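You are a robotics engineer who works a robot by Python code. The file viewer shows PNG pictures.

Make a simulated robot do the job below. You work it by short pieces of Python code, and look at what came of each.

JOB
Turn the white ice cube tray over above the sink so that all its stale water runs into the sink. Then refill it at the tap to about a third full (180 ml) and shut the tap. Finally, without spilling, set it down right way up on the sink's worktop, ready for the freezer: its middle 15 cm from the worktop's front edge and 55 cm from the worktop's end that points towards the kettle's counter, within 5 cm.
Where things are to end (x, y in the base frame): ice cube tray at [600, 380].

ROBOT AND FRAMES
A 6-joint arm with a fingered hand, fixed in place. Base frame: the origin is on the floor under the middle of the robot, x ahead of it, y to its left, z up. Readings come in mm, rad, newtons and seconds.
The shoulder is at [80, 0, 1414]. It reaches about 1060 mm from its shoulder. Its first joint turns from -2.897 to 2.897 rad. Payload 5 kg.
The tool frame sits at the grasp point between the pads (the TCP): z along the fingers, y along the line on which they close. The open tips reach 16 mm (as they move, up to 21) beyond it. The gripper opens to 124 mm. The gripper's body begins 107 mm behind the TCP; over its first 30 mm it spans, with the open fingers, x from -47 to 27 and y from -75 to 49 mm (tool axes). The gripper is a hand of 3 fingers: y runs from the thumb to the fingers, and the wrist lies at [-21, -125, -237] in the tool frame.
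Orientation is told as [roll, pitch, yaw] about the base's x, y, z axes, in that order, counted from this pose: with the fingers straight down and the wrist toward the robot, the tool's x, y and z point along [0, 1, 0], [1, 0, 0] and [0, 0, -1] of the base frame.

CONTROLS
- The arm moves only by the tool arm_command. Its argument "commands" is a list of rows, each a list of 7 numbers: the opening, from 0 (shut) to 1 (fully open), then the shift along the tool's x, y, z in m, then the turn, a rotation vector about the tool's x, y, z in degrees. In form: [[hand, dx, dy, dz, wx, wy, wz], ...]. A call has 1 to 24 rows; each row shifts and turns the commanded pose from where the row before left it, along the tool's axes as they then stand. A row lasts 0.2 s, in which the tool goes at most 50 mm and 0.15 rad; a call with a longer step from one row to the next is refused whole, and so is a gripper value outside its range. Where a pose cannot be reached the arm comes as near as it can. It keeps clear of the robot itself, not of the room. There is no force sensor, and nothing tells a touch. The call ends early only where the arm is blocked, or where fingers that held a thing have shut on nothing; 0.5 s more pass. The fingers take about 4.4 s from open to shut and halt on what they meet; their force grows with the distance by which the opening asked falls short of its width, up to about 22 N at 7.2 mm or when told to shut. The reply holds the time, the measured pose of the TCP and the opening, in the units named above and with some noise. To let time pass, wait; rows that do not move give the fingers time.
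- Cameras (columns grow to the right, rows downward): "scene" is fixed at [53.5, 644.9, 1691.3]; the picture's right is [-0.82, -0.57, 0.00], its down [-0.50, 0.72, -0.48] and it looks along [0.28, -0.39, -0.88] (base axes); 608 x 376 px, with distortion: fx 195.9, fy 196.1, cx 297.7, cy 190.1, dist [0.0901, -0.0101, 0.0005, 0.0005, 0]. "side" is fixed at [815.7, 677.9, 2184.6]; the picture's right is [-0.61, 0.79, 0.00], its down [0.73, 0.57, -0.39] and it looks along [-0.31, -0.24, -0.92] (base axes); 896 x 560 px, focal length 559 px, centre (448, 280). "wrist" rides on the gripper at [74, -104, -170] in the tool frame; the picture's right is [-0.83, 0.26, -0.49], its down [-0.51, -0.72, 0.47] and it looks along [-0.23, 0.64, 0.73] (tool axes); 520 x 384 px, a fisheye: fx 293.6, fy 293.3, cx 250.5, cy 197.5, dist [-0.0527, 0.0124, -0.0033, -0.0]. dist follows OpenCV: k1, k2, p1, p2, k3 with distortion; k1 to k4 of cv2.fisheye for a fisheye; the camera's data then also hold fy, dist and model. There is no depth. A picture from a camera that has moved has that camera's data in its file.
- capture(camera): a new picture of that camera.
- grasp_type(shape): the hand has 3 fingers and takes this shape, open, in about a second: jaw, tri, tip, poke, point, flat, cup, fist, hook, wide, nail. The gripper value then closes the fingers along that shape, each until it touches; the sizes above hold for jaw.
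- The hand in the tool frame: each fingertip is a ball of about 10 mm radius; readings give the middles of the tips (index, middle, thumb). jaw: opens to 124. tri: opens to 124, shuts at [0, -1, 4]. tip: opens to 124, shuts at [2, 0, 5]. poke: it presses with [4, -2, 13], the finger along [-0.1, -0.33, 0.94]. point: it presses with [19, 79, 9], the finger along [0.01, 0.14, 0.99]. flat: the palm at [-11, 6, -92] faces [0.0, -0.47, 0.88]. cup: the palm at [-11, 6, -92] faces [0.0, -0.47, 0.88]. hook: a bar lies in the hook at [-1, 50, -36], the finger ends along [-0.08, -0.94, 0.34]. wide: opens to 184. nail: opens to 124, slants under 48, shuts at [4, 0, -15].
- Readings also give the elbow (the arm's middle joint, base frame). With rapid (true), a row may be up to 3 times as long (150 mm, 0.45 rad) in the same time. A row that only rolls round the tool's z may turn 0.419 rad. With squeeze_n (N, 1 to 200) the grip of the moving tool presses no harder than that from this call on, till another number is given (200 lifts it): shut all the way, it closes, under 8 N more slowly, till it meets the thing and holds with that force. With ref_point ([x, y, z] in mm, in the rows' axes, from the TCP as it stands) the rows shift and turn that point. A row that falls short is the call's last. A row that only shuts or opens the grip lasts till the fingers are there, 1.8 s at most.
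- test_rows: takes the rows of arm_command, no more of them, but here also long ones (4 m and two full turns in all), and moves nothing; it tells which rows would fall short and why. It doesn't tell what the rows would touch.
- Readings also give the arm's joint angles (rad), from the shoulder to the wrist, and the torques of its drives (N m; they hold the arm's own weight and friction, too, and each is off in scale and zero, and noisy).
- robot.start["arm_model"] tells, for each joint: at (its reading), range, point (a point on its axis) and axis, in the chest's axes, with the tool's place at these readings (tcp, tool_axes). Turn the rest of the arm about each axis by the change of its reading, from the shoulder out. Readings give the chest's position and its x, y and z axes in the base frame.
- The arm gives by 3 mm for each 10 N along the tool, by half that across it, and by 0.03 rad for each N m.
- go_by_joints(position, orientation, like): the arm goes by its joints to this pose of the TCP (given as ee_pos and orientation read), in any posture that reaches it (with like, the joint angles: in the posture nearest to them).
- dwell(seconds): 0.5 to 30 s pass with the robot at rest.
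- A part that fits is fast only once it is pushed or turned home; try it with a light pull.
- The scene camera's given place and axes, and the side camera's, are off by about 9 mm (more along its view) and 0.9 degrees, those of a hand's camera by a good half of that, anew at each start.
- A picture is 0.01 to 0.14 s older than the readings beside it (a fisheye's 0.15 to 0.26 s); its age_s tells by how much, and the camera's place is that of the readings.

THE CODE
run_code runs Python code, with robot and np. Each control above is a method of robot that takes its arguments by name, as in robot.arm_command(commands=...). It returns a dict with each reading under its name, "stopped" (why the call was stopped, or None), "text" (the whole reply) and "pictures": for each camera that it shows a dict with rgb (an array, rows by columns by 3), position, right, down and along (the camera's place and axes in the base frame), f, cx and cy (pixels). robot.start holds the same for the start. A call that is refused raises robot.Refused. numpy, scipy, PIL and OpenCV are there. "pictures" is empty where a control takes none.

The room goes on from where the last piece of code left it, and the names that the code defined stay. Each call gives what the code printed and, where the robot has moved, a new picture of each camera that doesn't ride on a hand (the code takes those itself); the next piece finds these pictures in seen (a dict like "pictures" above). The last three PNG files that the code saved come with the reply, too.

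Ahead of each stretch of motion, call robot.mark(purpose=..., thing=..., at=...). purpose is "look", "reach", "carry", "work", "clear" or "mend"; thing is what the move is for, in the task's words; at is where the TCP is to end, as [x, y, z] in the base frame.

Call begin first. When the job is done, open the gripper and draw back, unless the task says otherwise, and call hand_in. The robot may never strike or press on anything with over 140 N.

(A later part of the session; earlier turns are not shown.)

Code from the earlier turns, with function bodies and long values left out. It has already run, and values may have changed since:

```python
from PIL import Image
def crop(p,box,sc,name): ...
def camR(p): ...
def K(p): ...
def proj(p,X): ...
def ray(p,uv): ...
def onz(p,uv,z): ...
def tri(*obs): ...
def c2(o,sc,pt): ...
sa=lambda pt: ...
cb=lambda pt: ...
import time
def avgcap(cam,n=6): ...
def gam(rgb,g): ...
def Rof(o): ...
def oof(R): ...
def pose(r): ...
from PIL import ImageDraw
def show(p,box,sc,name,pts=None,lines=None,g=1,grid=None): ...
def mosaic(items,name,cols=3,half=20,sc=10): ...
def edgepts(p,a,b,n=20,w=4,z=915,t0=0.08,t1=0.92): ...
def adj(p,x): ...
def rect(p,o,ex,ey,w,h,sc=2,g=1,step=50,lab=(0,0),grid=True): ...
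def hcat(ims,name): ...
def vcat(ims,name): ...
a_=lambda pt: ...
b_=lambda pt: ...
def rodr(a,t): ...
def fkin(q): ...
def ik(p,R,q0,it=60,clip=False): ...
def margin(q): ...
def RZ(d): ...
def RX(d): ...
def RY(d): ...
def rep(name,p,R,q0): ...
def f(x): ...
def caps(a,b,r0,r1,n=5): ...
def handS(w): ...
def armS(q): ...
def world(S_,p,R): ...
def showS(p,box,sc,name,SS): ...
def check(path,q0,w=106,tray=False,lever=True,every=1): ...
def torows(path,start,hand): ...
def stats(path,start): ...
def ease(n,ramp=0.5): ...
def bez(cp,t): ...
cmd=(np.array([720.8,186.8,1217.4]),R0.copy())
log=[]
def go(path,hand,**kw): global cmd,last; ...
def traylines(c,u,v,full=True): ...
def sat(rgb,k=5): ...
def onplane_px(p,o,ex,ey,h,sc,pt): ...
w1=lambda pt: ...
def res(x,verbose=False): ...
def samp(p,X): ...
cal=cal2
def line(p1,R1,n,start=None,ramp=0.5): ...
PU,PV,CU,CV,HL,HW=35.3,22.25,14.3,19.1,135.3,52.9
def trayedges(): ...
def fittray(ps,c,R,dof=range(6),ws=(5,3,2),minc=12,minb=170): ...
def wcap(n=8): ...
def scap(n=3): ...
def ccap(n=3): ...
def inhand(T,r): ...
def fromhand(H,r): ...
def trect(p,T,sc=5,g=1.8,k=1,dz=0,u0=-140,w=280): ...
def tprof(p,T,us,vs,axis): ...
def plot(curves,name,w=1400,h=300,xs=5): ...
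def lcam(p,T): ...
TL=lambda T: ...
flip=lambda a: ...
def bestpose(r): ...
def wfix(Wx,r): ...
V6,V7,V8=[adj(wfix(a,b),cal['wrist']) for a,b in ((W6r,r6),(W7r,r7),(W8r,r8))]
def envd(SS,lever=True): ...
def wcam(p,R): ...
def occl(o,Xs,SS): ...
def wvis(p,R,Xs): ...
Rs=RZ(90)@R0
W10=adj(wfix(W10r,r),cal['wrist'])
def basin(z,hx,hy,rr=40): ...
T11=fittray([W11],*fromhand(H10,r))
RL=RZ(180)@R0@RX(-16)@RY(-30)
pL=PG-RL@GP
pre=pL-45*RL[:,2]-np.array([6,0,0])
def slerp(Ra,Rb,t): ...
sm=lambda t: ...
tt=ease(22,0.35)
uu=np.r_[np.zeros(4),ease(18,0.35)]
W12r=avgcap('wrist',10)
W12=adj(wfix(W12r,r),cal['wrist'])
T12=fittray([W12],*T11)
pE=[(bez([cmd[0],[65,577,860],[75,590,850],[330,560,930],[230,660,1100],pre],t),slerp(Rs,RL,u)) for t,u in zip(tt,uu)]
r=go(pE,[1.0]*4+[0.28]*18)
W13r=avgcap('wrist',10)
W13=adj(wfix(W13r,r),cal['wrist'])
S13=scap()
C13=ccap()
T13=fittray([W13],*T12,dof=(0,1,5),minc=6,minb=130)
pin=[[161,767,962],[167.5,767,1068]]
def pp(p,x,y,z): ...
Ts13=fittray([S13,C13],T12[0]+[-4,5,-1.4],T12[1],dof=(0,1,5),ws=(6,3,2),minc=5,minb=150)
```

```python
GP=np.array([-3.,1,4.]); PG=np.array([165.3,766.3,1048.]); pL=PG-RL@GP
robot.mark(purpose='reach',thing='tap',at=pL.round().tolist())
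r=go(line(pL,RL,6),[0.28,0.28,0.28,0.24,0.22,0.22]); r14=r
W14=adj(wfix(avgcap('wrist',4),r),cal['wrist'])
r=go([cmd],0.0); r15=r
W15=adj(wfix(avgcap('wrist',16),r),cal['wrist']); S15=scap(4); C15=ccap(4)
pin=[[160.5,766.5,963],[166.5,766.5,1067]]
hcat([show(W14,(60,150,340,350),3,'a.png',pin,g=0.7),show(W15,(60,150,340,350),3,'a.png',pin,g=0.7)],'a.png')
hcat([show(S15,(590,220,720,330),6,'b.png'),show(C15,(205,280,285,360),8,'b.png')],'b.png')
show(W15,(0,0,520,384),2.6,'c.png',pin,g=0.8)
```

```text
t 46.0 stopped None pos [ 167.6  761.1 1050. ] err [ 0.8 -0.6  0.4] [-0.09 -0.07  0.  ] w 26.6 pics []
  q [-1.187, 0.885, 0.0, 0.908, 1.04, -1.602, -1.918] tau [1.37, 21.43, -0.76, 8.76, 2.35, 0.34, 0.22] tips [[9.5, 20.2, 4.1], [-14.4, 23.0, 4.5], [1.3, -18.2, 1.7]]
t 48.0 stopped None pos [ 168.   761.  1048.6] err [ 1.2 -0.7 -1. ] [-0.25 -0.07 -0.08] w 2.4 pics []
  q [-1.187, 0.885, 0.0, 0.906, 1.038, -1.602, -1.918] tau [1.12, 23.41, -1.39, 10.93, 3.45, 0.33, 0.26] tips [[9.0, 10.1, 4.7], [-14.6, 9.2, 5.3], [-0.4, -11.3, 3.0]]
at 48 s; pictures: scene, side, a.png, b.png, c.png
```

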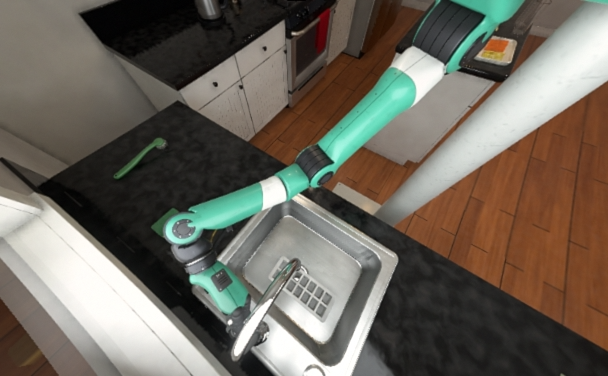

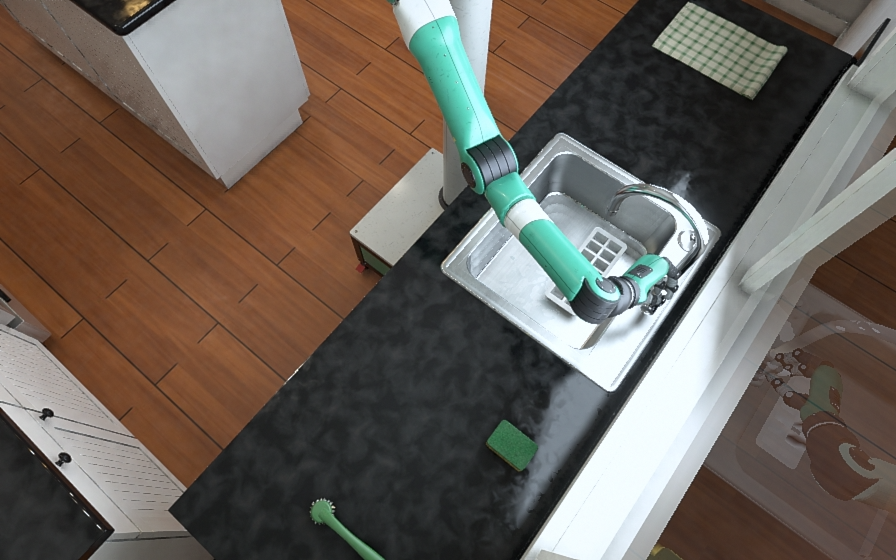

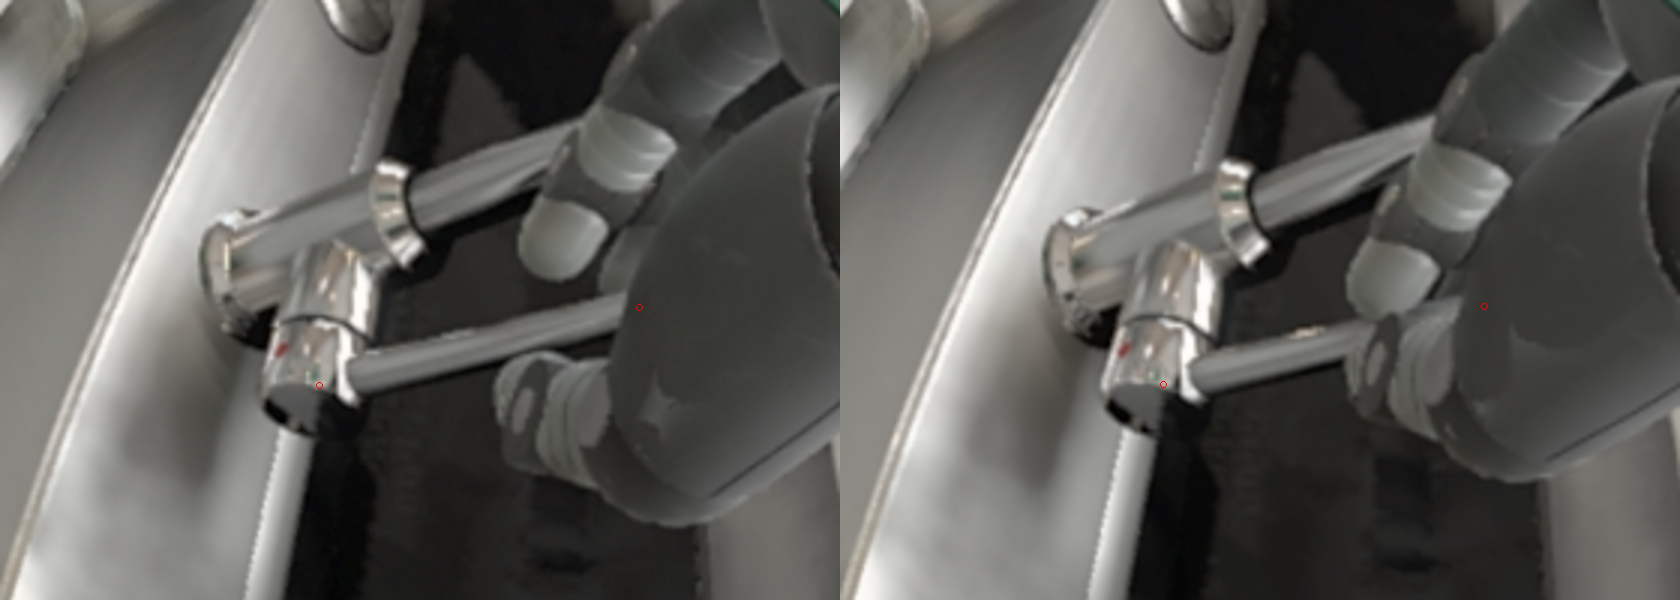

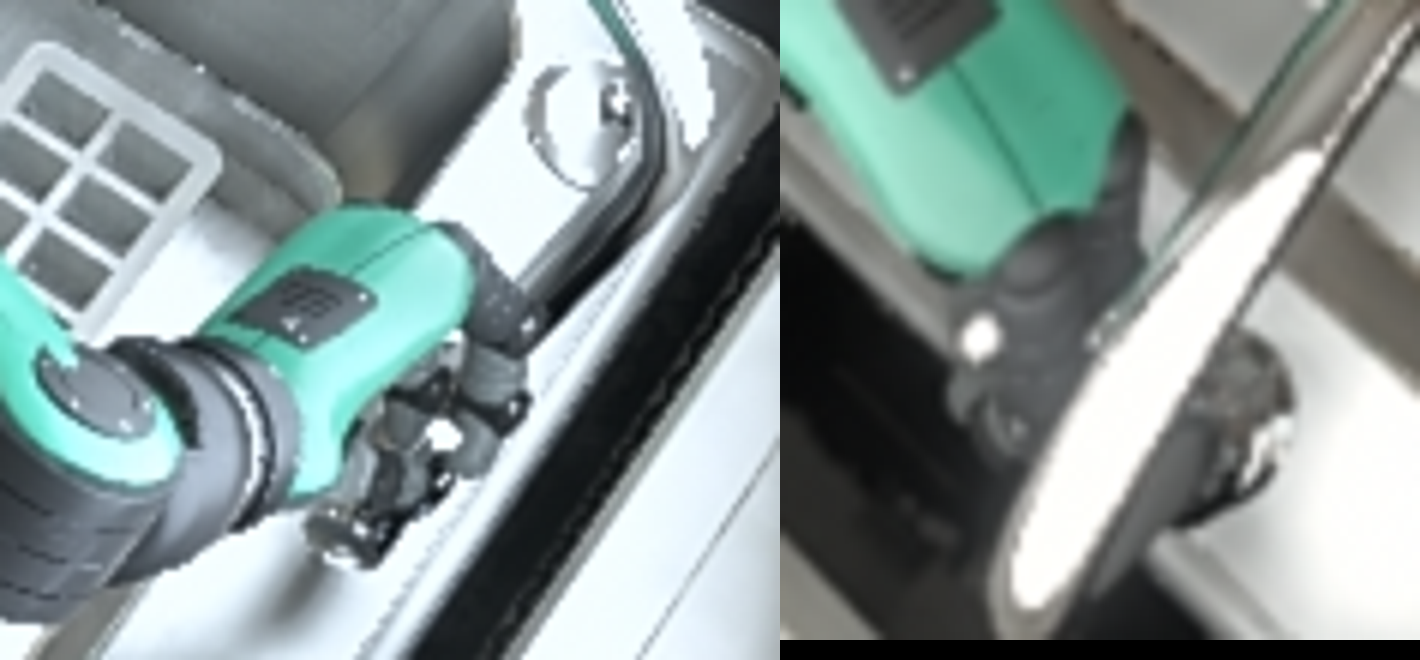

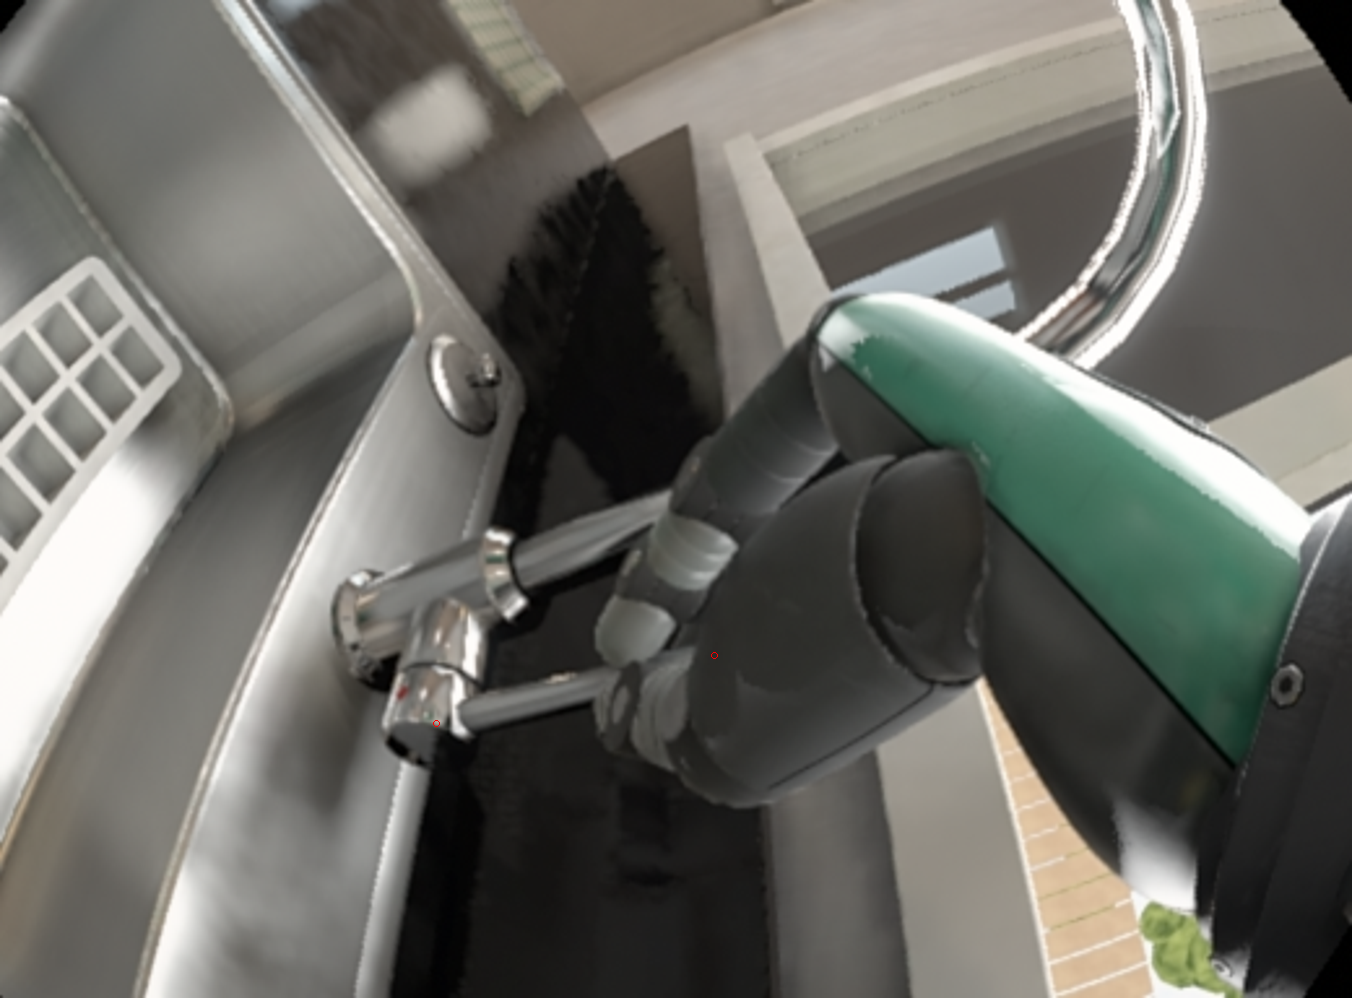

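```python
HUB=np.array([160.5,766.3,963.])
def levpose(a): return (HUB+RX(a)@(PG-HUB)-RL@GP,RL)
T15=fittray([W15],*T13,dof=(0,1,5),minc=6,minb=130)
robot.mark(purpose='work',thing='tap',at=levpose(10)[0].round().tolist())
t0=time.time()
r=go([levpose(a) for a in 5*ease(4)],0.0); r16=r
W16=adj(wfix(avgcap('wrist',1),r),cal['wrist']); S16=scap(1); print(time.time()-t0)
pin2=[HUB,HUB+RX(5)@(np.array(pin[1])-HUB)]
show(W16,(0,0,520,384),2.6,'c.png',None,[pin,pin2],g=0.8)
hcat([show(S15,(560,190,720,330),5,'b.png'),show(S16,(560,190,720,330),5,'b.png')],'b.png')
```

```text
tray [ 70.2 587.2 773.6] yaw -179.6 slope u -0.04 v 0.07 n 134 med 0.30
t 49.0 stopped None pos [ 167.1  756.8 1049.8] err [0.3 2.5 0.5] [-0.09 -0.07 -0.12] w 1.3 pics []
  q [-1.183, 0.866, 0.0, 0.942, 1.04, -1.611, -1.906] tau [2.45, 21.5, -1.46, 9.48, 3.29, -0.85, 0.61] tips [[9.0, 8.7, 3.3], [-14.6, 9.2, 5.3], [-0.4, -11.3, 3.0]]
5.028818368911743
at 49 s; pictures: scene, side, c.png, b.png
```

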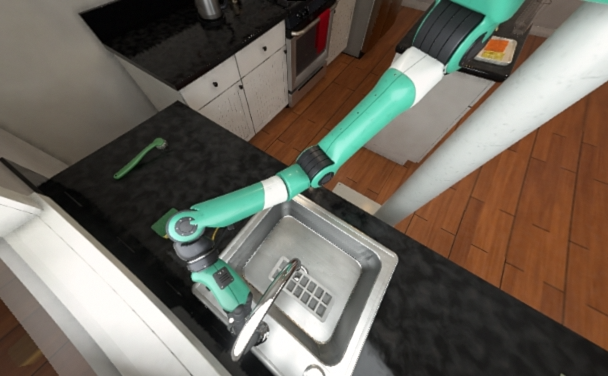

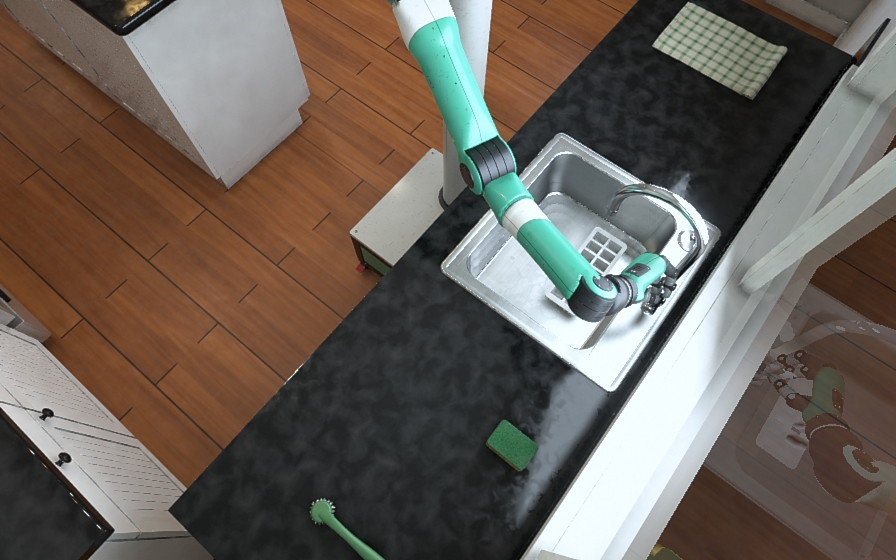

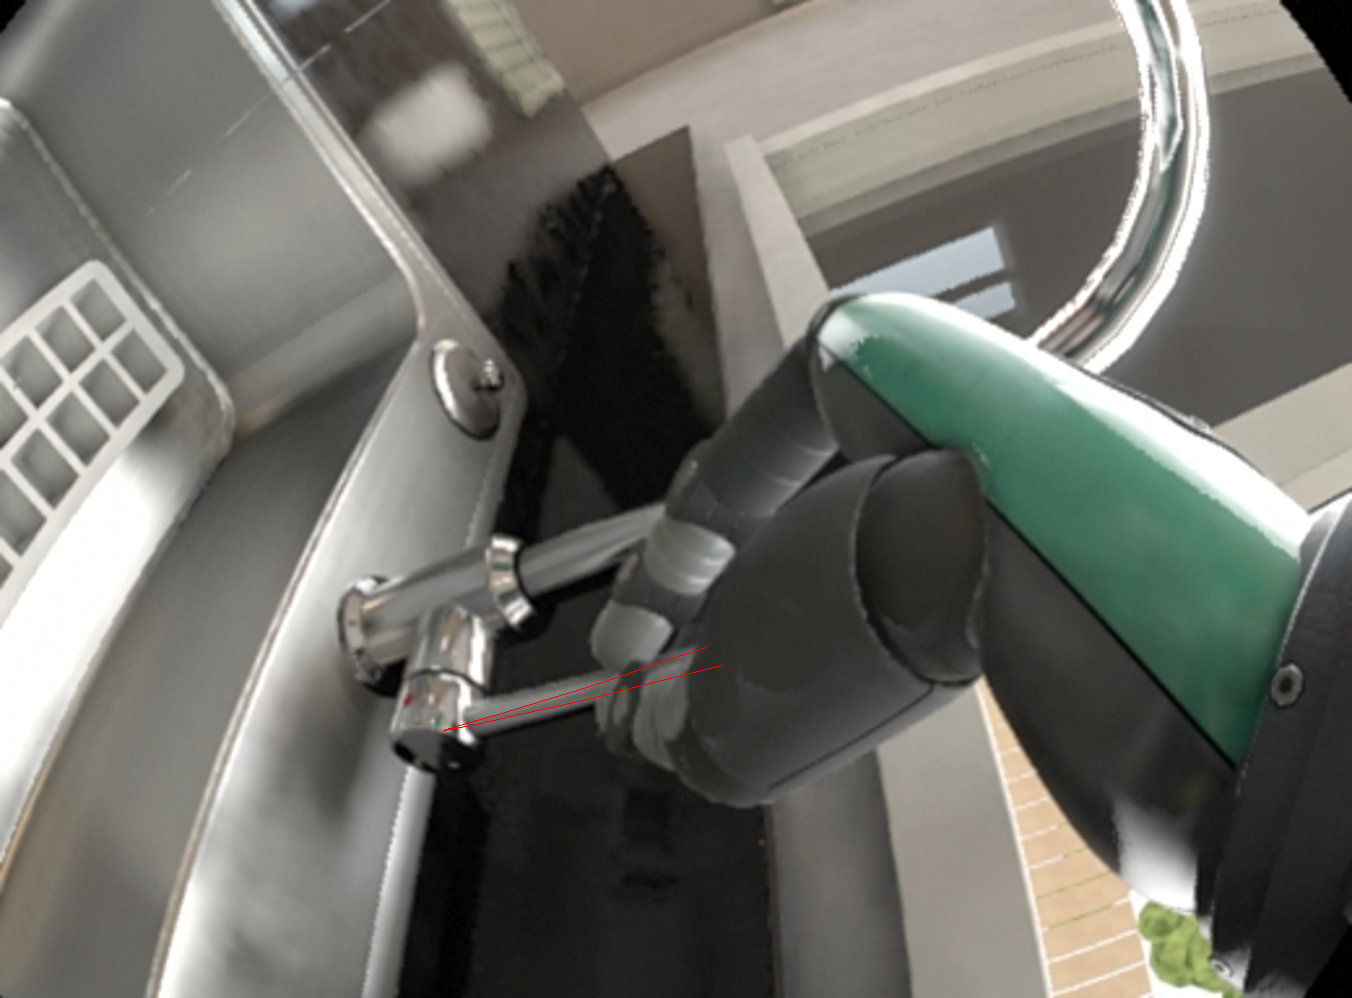

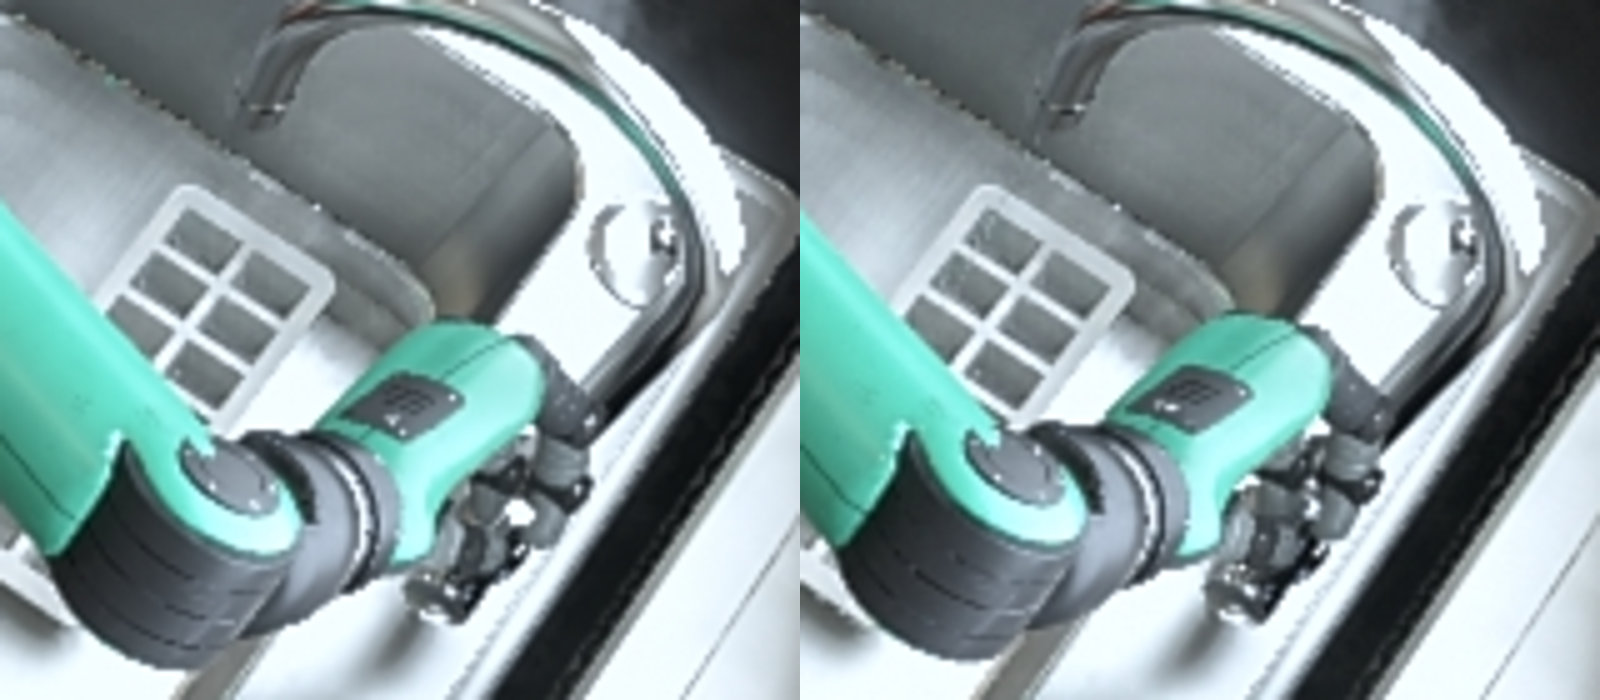

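```python
W16=adj(wfix(avgcap('wrist',5),r),cal['wrist'])
def streamimg(p): return rect(p,(100.5,555,900),(0,1,0),(0,0,1),40,200,6,g=0.8,step=20,lab=(555,900))
hcat([streamimg(W15),streamimg(W16)],'a.png')
```

```text
at 53 s; pictures: a.png
```

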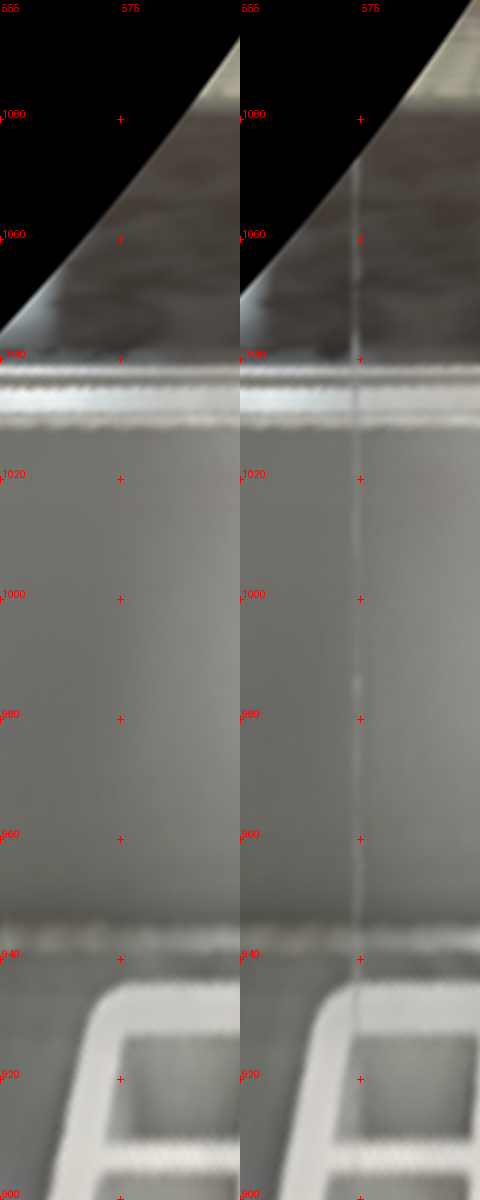

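```python
ds=np.arange(-3,32,0.25)
CELLS=[(3,1),(2,1),(1,1),(3,-1),(2,-1),(1,-1),(0,-1)]
def wall(p,T,i,j,vv=np.arange(-19,19.1,0.25)):
    V,D=np.meshgrid(vv,ds); Xl=np.dstack([i*PU+CU-0.11*np.maximum(D,0),j*PV+V,-D]); return samp(p,T[0]+Xl@T[1].T)
def wallimg(p,T,cells=CELLS,k=3):
    ims=[]
    for i,j in cells:
        I=wall(p,T,i,j); g=I.mean(2,keepdims=True); m=np.median(I[24:110].reshape(-1,3),0); n=I/m*m.mean(); g=n.mean(2,keepdims=True)
        im=Image.fromarray(np.clip(128+(g-m.mean())*3+(n-g)*k*3,0,255).astype(np.uint8)); d=ImageDraw.Draw(im)
        for dd in (0,10,18.65,28.5): y=(dd+3)*4; d.line((0,y,8,y),fill=(255,0,0))
        ims.append(im)
    return hcat(ims,None)
def wprof(p,T,cells=CELLS): return np.mean([np.log(wall(p,T,i,j,np.arange(-11,11.1,0.5))+1).mean(1) for i,j in cells],0)
fitW=lambda p,T: fittray([p],*T,dof=(0,1,2,5),minc=6,minb=130)
T15=fitW(W15,T15); T16=fitW(W16,T15); ref=wprof(W15,T15)
SCELLS=[(3,1),(2,1),(3,-1),(2,-1),(1,-1)]
Ts15=fittray([S15],*Ts13,dof=(0,1,5),minc=5,minb=150); sref=wprof(S15,Ts15,SCELLS)
series=[]
def observe(r,n=3):
    Wx=adj(wfix(avgcap('wrist',n),r),cal['wrist']); Sx=scap(1); T=fitW(Wx,T15); series.append((r['time'],Wx,T,Sx)); return Wx,T,Sx
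def report(k=3):
    vcat([wallimg(W15,T15)]+[wallimg(w,T) for t,w,T,_ in series[-6:]],'a.png')
    cv=[]
    for t,w,T,Sx in series[-k:]:
        d=wprof(w,T)-ref; e=wprof(Sx,Ts15,SCELLS)-sref; m=(ds>4)&(ds<28); cv.append((ds[m],[d.mean(1)[m],(d[:,2]-d[:,0])[m],e.mean(1)[m],(e[:,2]-e[:,0])[m]],'t=%.1f'%t))
    plot(cv,'b.png',w=1100,h=250,xs=2)
    w=series[-1][1]; hcat([streamimg(w).crop((0,100,240,1060)),show(w,(0,80,90,230),6.4,'c.png')],'c.png')
r=go([levpose(a) for a in 5+4*ease(3)],0.0); r17=r
observe(r); report()
```

```text
tray [ 68.3 587.1 771.3] yaw -179.6 slope u -0.04 v 0.07 n 136 med 0.20
tray [ 68.3 587.8 771.2] yaw -179.5 slope u -0.04 v 0.07 n 140 med 0.20
tray [ 62.7 592.  772.2] yaw -179.7 slope u -0.04 v 0.07 n 127 med 0.41
t 56.2 stopped None pos [ 168.1  750.5 1049.2] err [1.3 2.1 0.6] [-0.2  -0.07 -0.21] w 0.0 pics []
  q [-1.18, 0.846, 0.0, 0.983, 1.04, -1.623, -1.89] tau [-0.37, 22.13, -2.07, 9.91, 4.55, -0.92, 0.64] tips [[7.9, 4.8, 3.0], [-16.4, 11.0, 6.7], [0.6, -9.4, 3.5]]
tray [ 68.8 587.  771.2] yaw -179.5 slope u -0.04 v 0.07 n 147 med 0.20
at 57 s; pictures: scene, side, a.png, b.png, c.png
```

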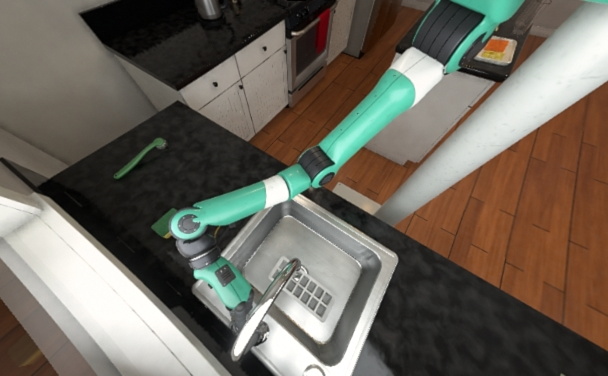

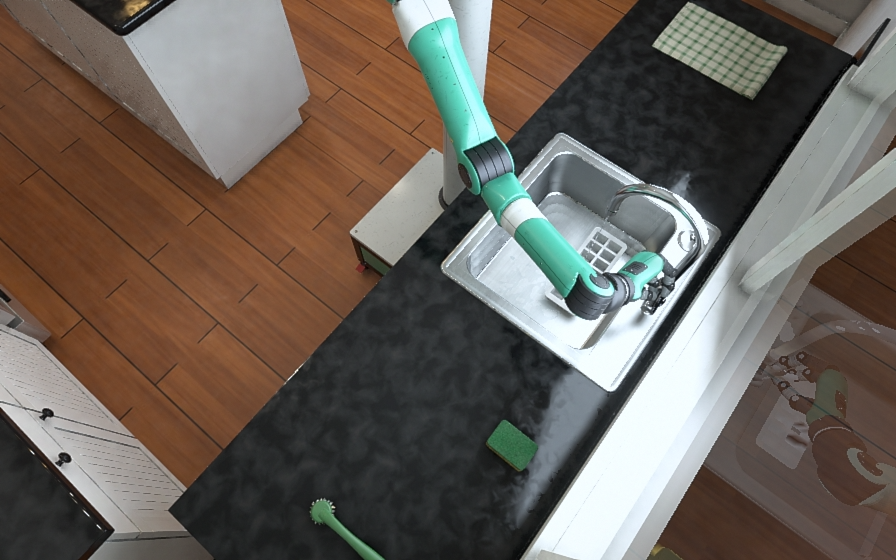

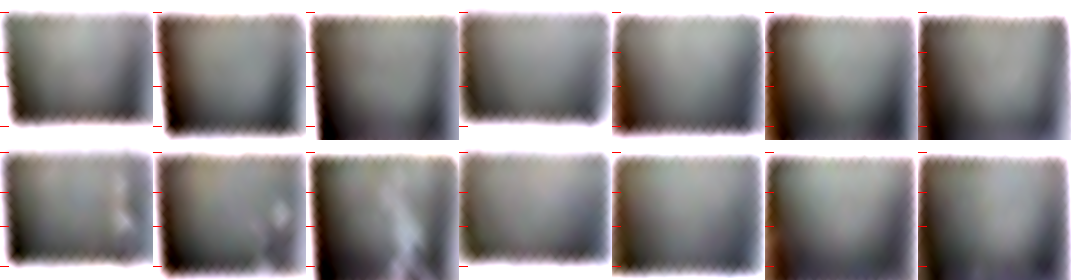

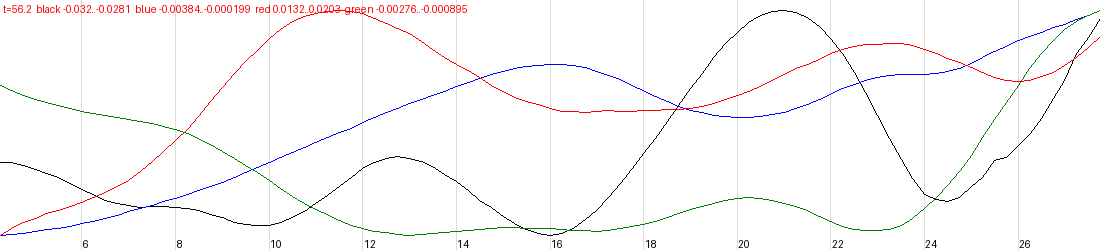

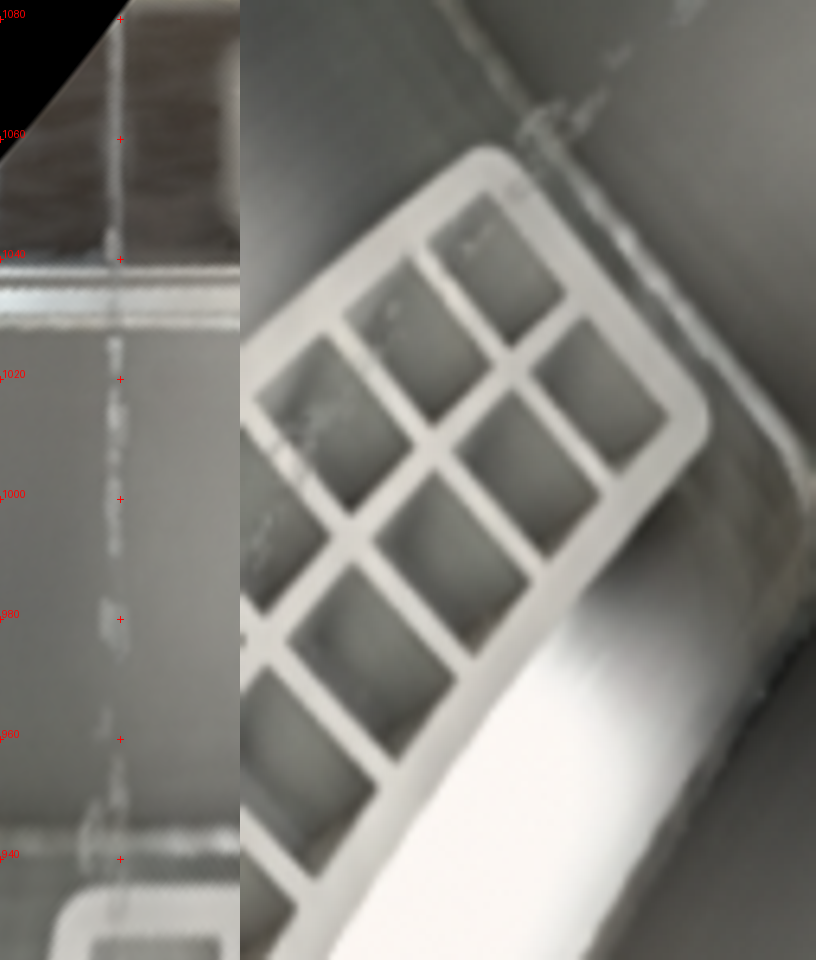

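```python
def wait(sec):
    r=robot.dwell(seconds=sec); log.append({k:v for k,v in r.items() if k!='pictures'}); print(r['time'],r['ee_pos'],r['width'],r['fingertips'],r['stopped']); return r
r=wait(3); observe(r,2); report()
```

```text
62.6 [169.1, 749.7, 1049.1] 0.0 [[7.7, 4.1, 2.7], [-15.6, 12.2, 5.2], [0.1, -7.9, 2.9]] None
tray [ 68.5 587.3 771.5] yaw -179.5 slope u -0.04 v 0.07 n 147 med 0.20
at 63 s; pictures: scene, side, a.png, b.png, c.png
```

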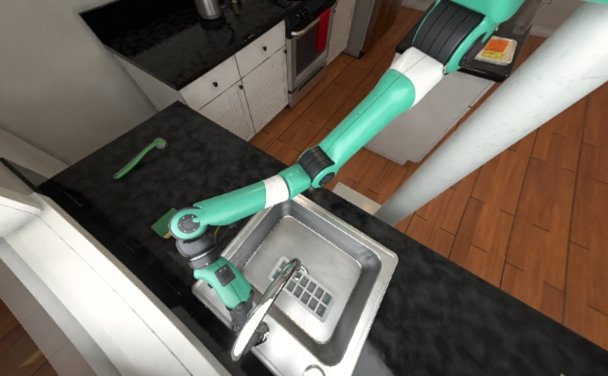

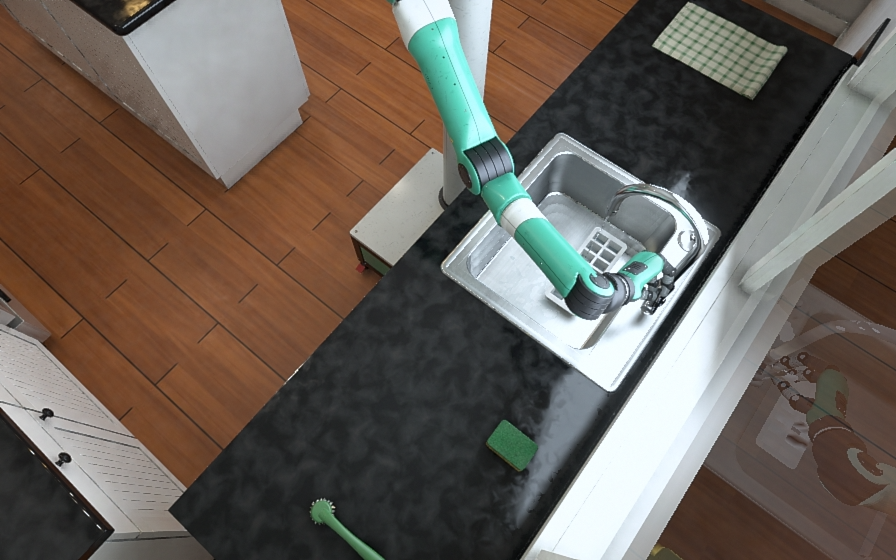

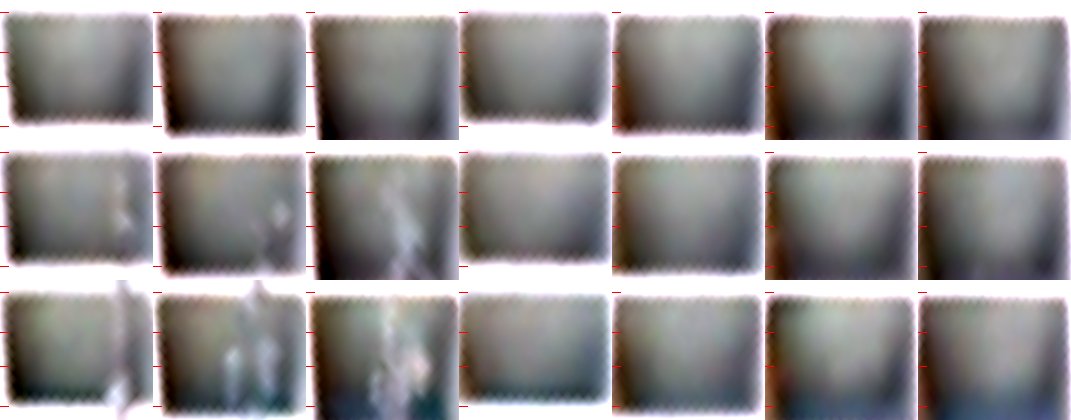

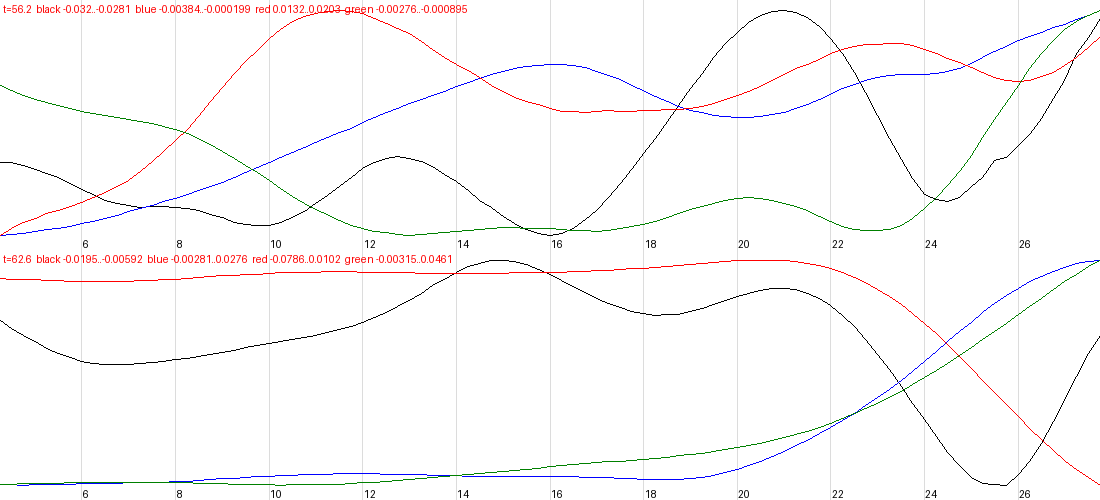

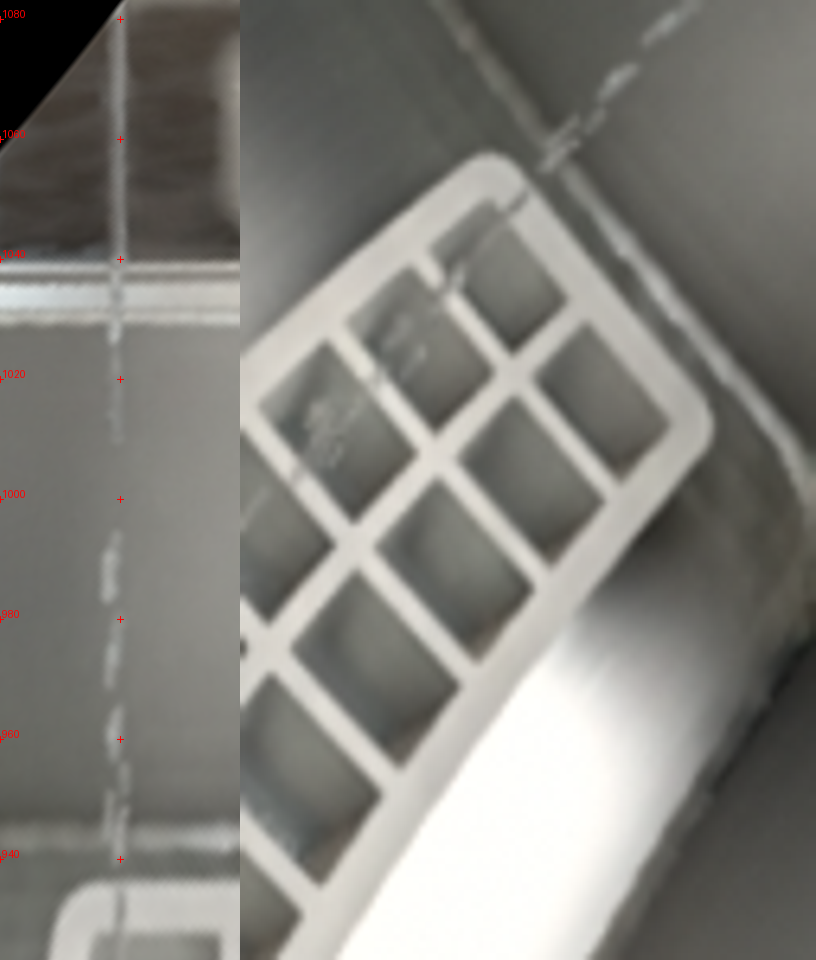

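```python
from scipy.special import erf
def stepfit(y,lo=8,hi=30,sig=2.2):
    m=(ds>=lo)&(ds<=hi);best=None
    for d0 in np.arange(12,28,0.1):
        A=np.c_[np.ones(m.sum()),0.5*erf((ds[m]-d0)/sig/2**.5)]; c,*_=np.linalg.lstsq(A,y[m],rcond=None); e=((A@c-y[m])**2).mean()
        if best is None or e<best[0]: best=(e,d0,c[1])
    return round(best[1],1),round(best[2],3)
BC=[(2,-1),(1,-1),(0,-1)]; SB=[(3,-1),(2,-1),(1,-1)]
ref=wprof(W15,T15,BC); sref=wprof(S15,Ts15,SB)
def report(k=4):
    vcat([wallimg(W15,T15)]+[wallimg(w,T) for t,w,T,_ in series[-6:]],'a.png')
    cv=[]
    for t,w,T,Sx in series[1:][-k:]:
        d=wprof(w,T,BC)-ref; e=wprof(Sx,Ts15,SB)-sref; m=(ds>4); ys=[d.mean(1),(d[:,2]-d[:,0]),e.mean(1),(e[:,2]-e[:,0])]
        cv.append((ds[m],[y[m] for y in ys],'t=%.1f'%t)); print(t,'wrist chroma',*stepfit(ys[1]),'side lum',*stepfit(ys[2]),'side chroma',*stepfit(ys[3],hi=32,sig=3))
    plot(cv,'b.png',w=1100,h=250,xs=2)
    w=series[-1][1]; hcat([streamimg(w).crop((0,100,240,1060)),show(w,(0,80,90,230),6.4,'c.png'),show(w,(140,180,320,320),4,'c.png',None,[pin],g=0.7)],'c.png')
r=wait(1.0); observe(r,2); report()
```

```text
66.8 [169.2, 749.5, 1048.7] 0.0 [[8.2, 4.0, 3.0], [-17.0, 10.9, 5.2], [-0.4, -7.6, 2.1]] None
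tray [ 68.6 587.  770.6] yaw -179.5 slope u -0.04 v 0.07 n 148 med 0.20
62.6 wrist chroma 25.1 0.034 side lum 25.6 -0.105 side chroma 24.9 0.056
66.8 wrist chroma 23.9 0.04 side lum 23.9 -0.095 side chroma 23.2 0.058
at 67 s; pictures: scene, side, a.png, b.png, c.png
```

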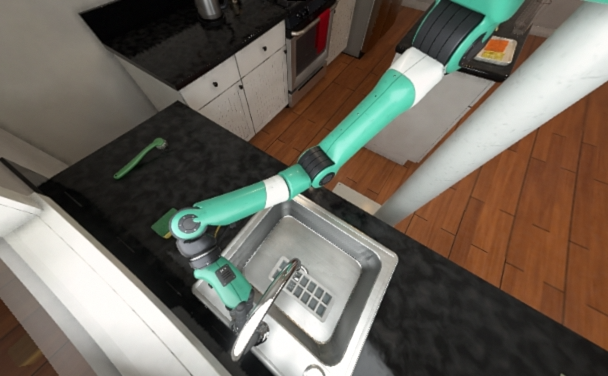

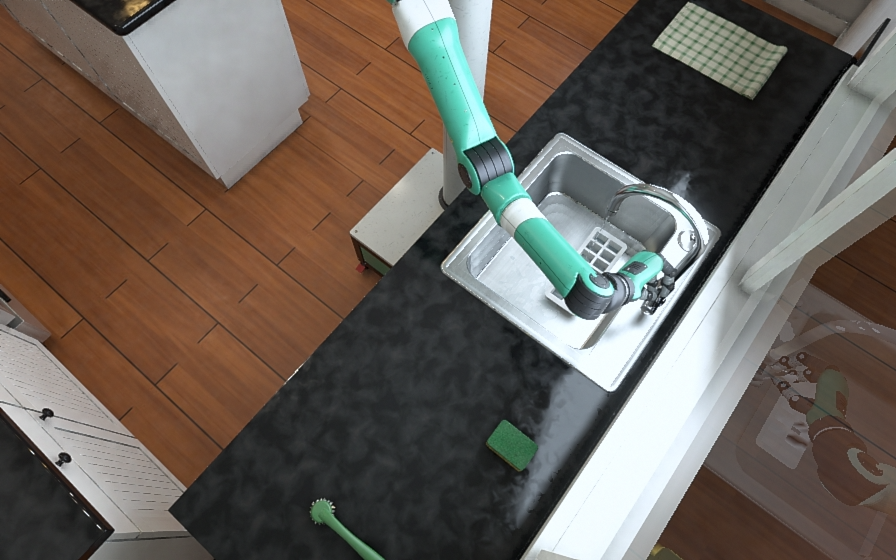

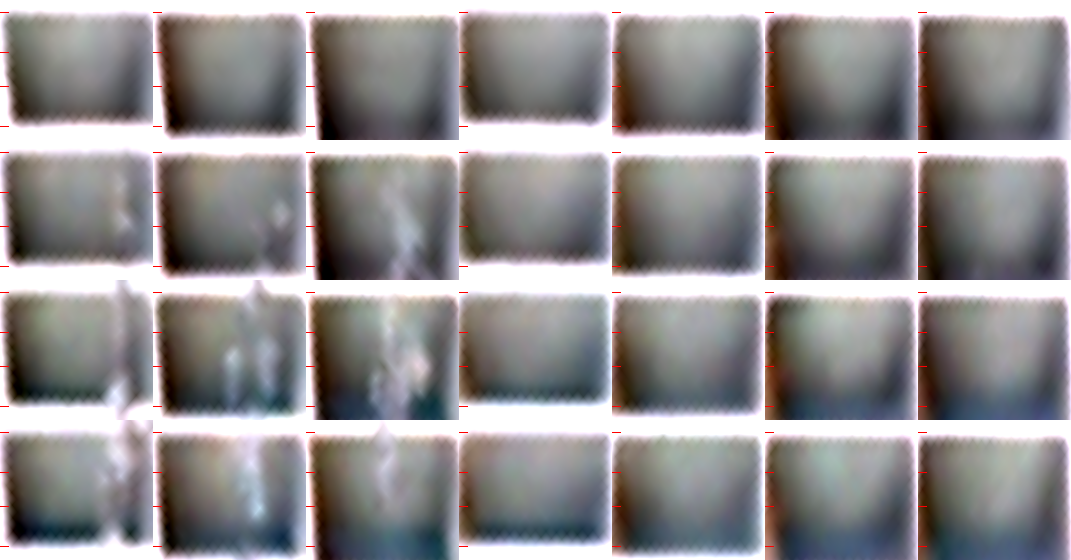

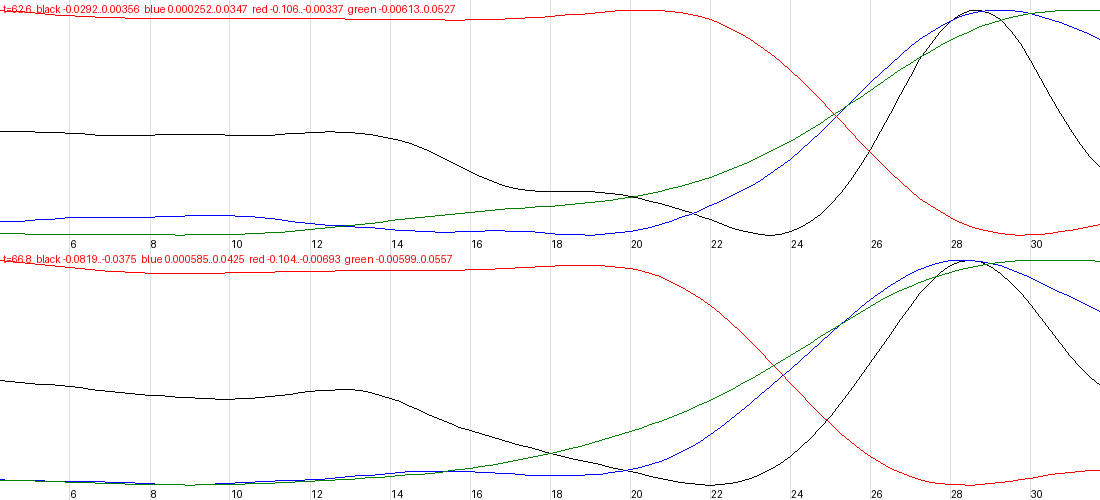

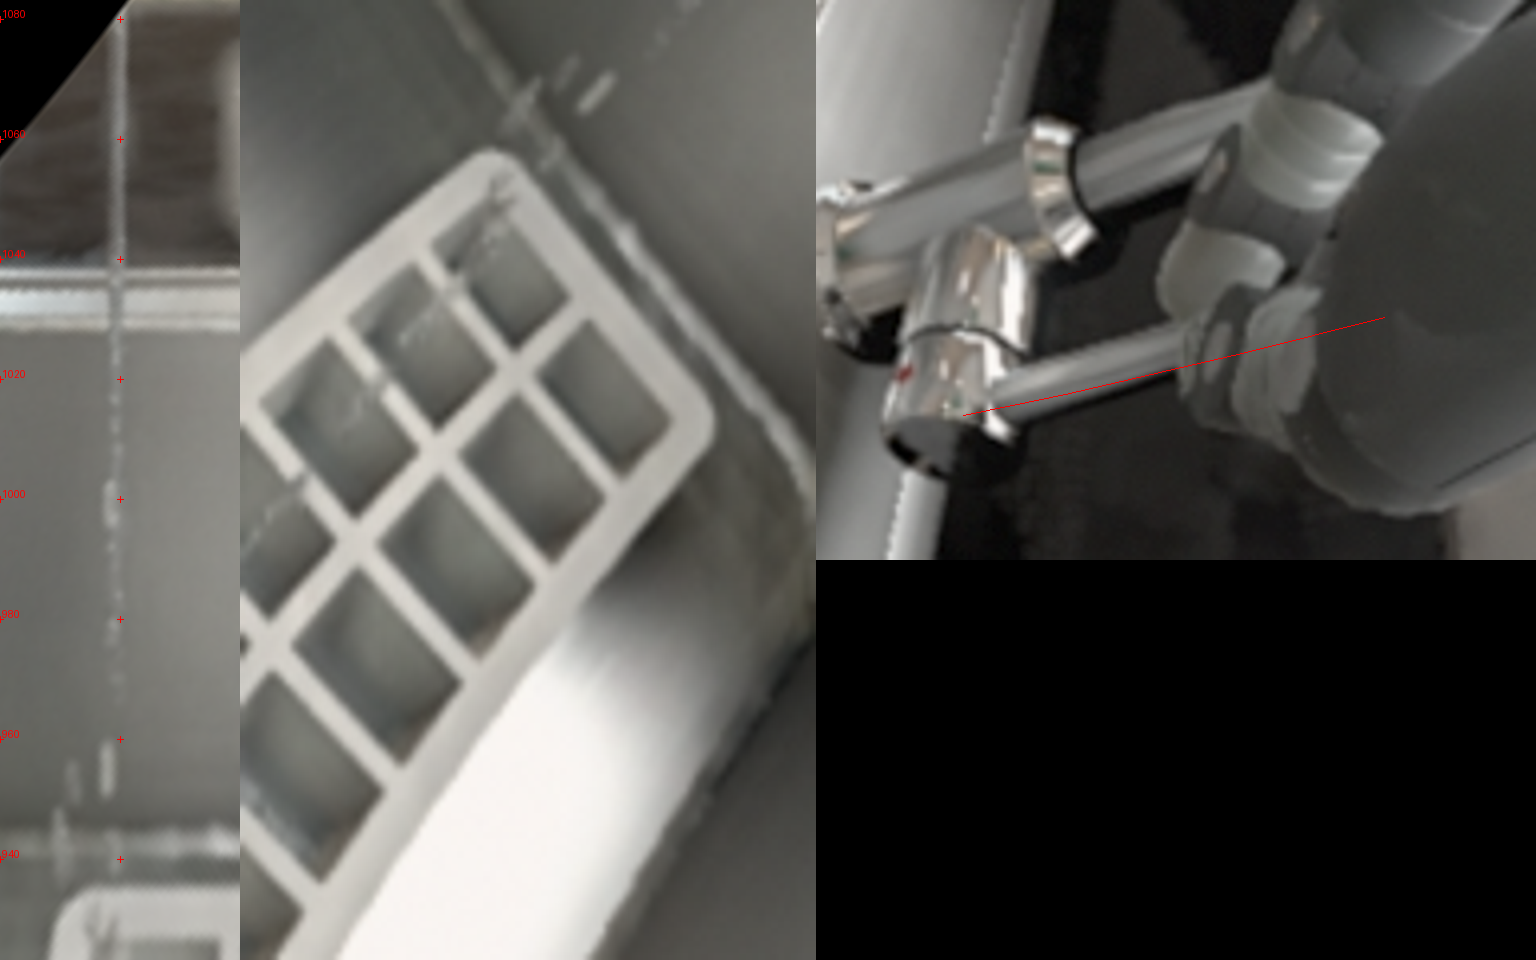

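```python
r=wait(1.5); observe(r,2); r=wait(3.0); observe(r,2); report()
```

```text
71.5 [168.5, 750.5, 1049.7] 1.1 [[8.3, 2.7, 2.1], [-15.2, 12.2, 6.4], [-0.3, -8.4, 2.7]] None
tray [ 68.3 587.5 770.8] yaw -179.5 slope u -0.04 v 0.07 n 151 med 0.21
75.2 [168.5, 750.3, 1049.7] 1.1 [[8.3, 2.7, 2.1], [-15.2, 12.2, 6.4], [-0.3, -8.4, 2.7]] None
tray [ 68.7 587.3 771.2] yaw -179.5 slope u -0.04 v 0.07 n 147 med 0.21
62.6 wrist chroma 25.1 0.034 side lum 25.6 -0.105 side chroma 24.9 0.056
66.8 wrist chroma 23.9 0.04 side lum 23.9 -0.095 side chroma 23.2 0.058
71.5 wrist chroma 22.0 0.045 side lum 20.7 -0.08 side chroma 21.2 0.062
75.2 wrist chroma 20.6 0.049 side lum 18.4 -0.07 side chroma 19.7 0.06
at 76 s; pictures: scene, side, a.png, b.png, c.png
```

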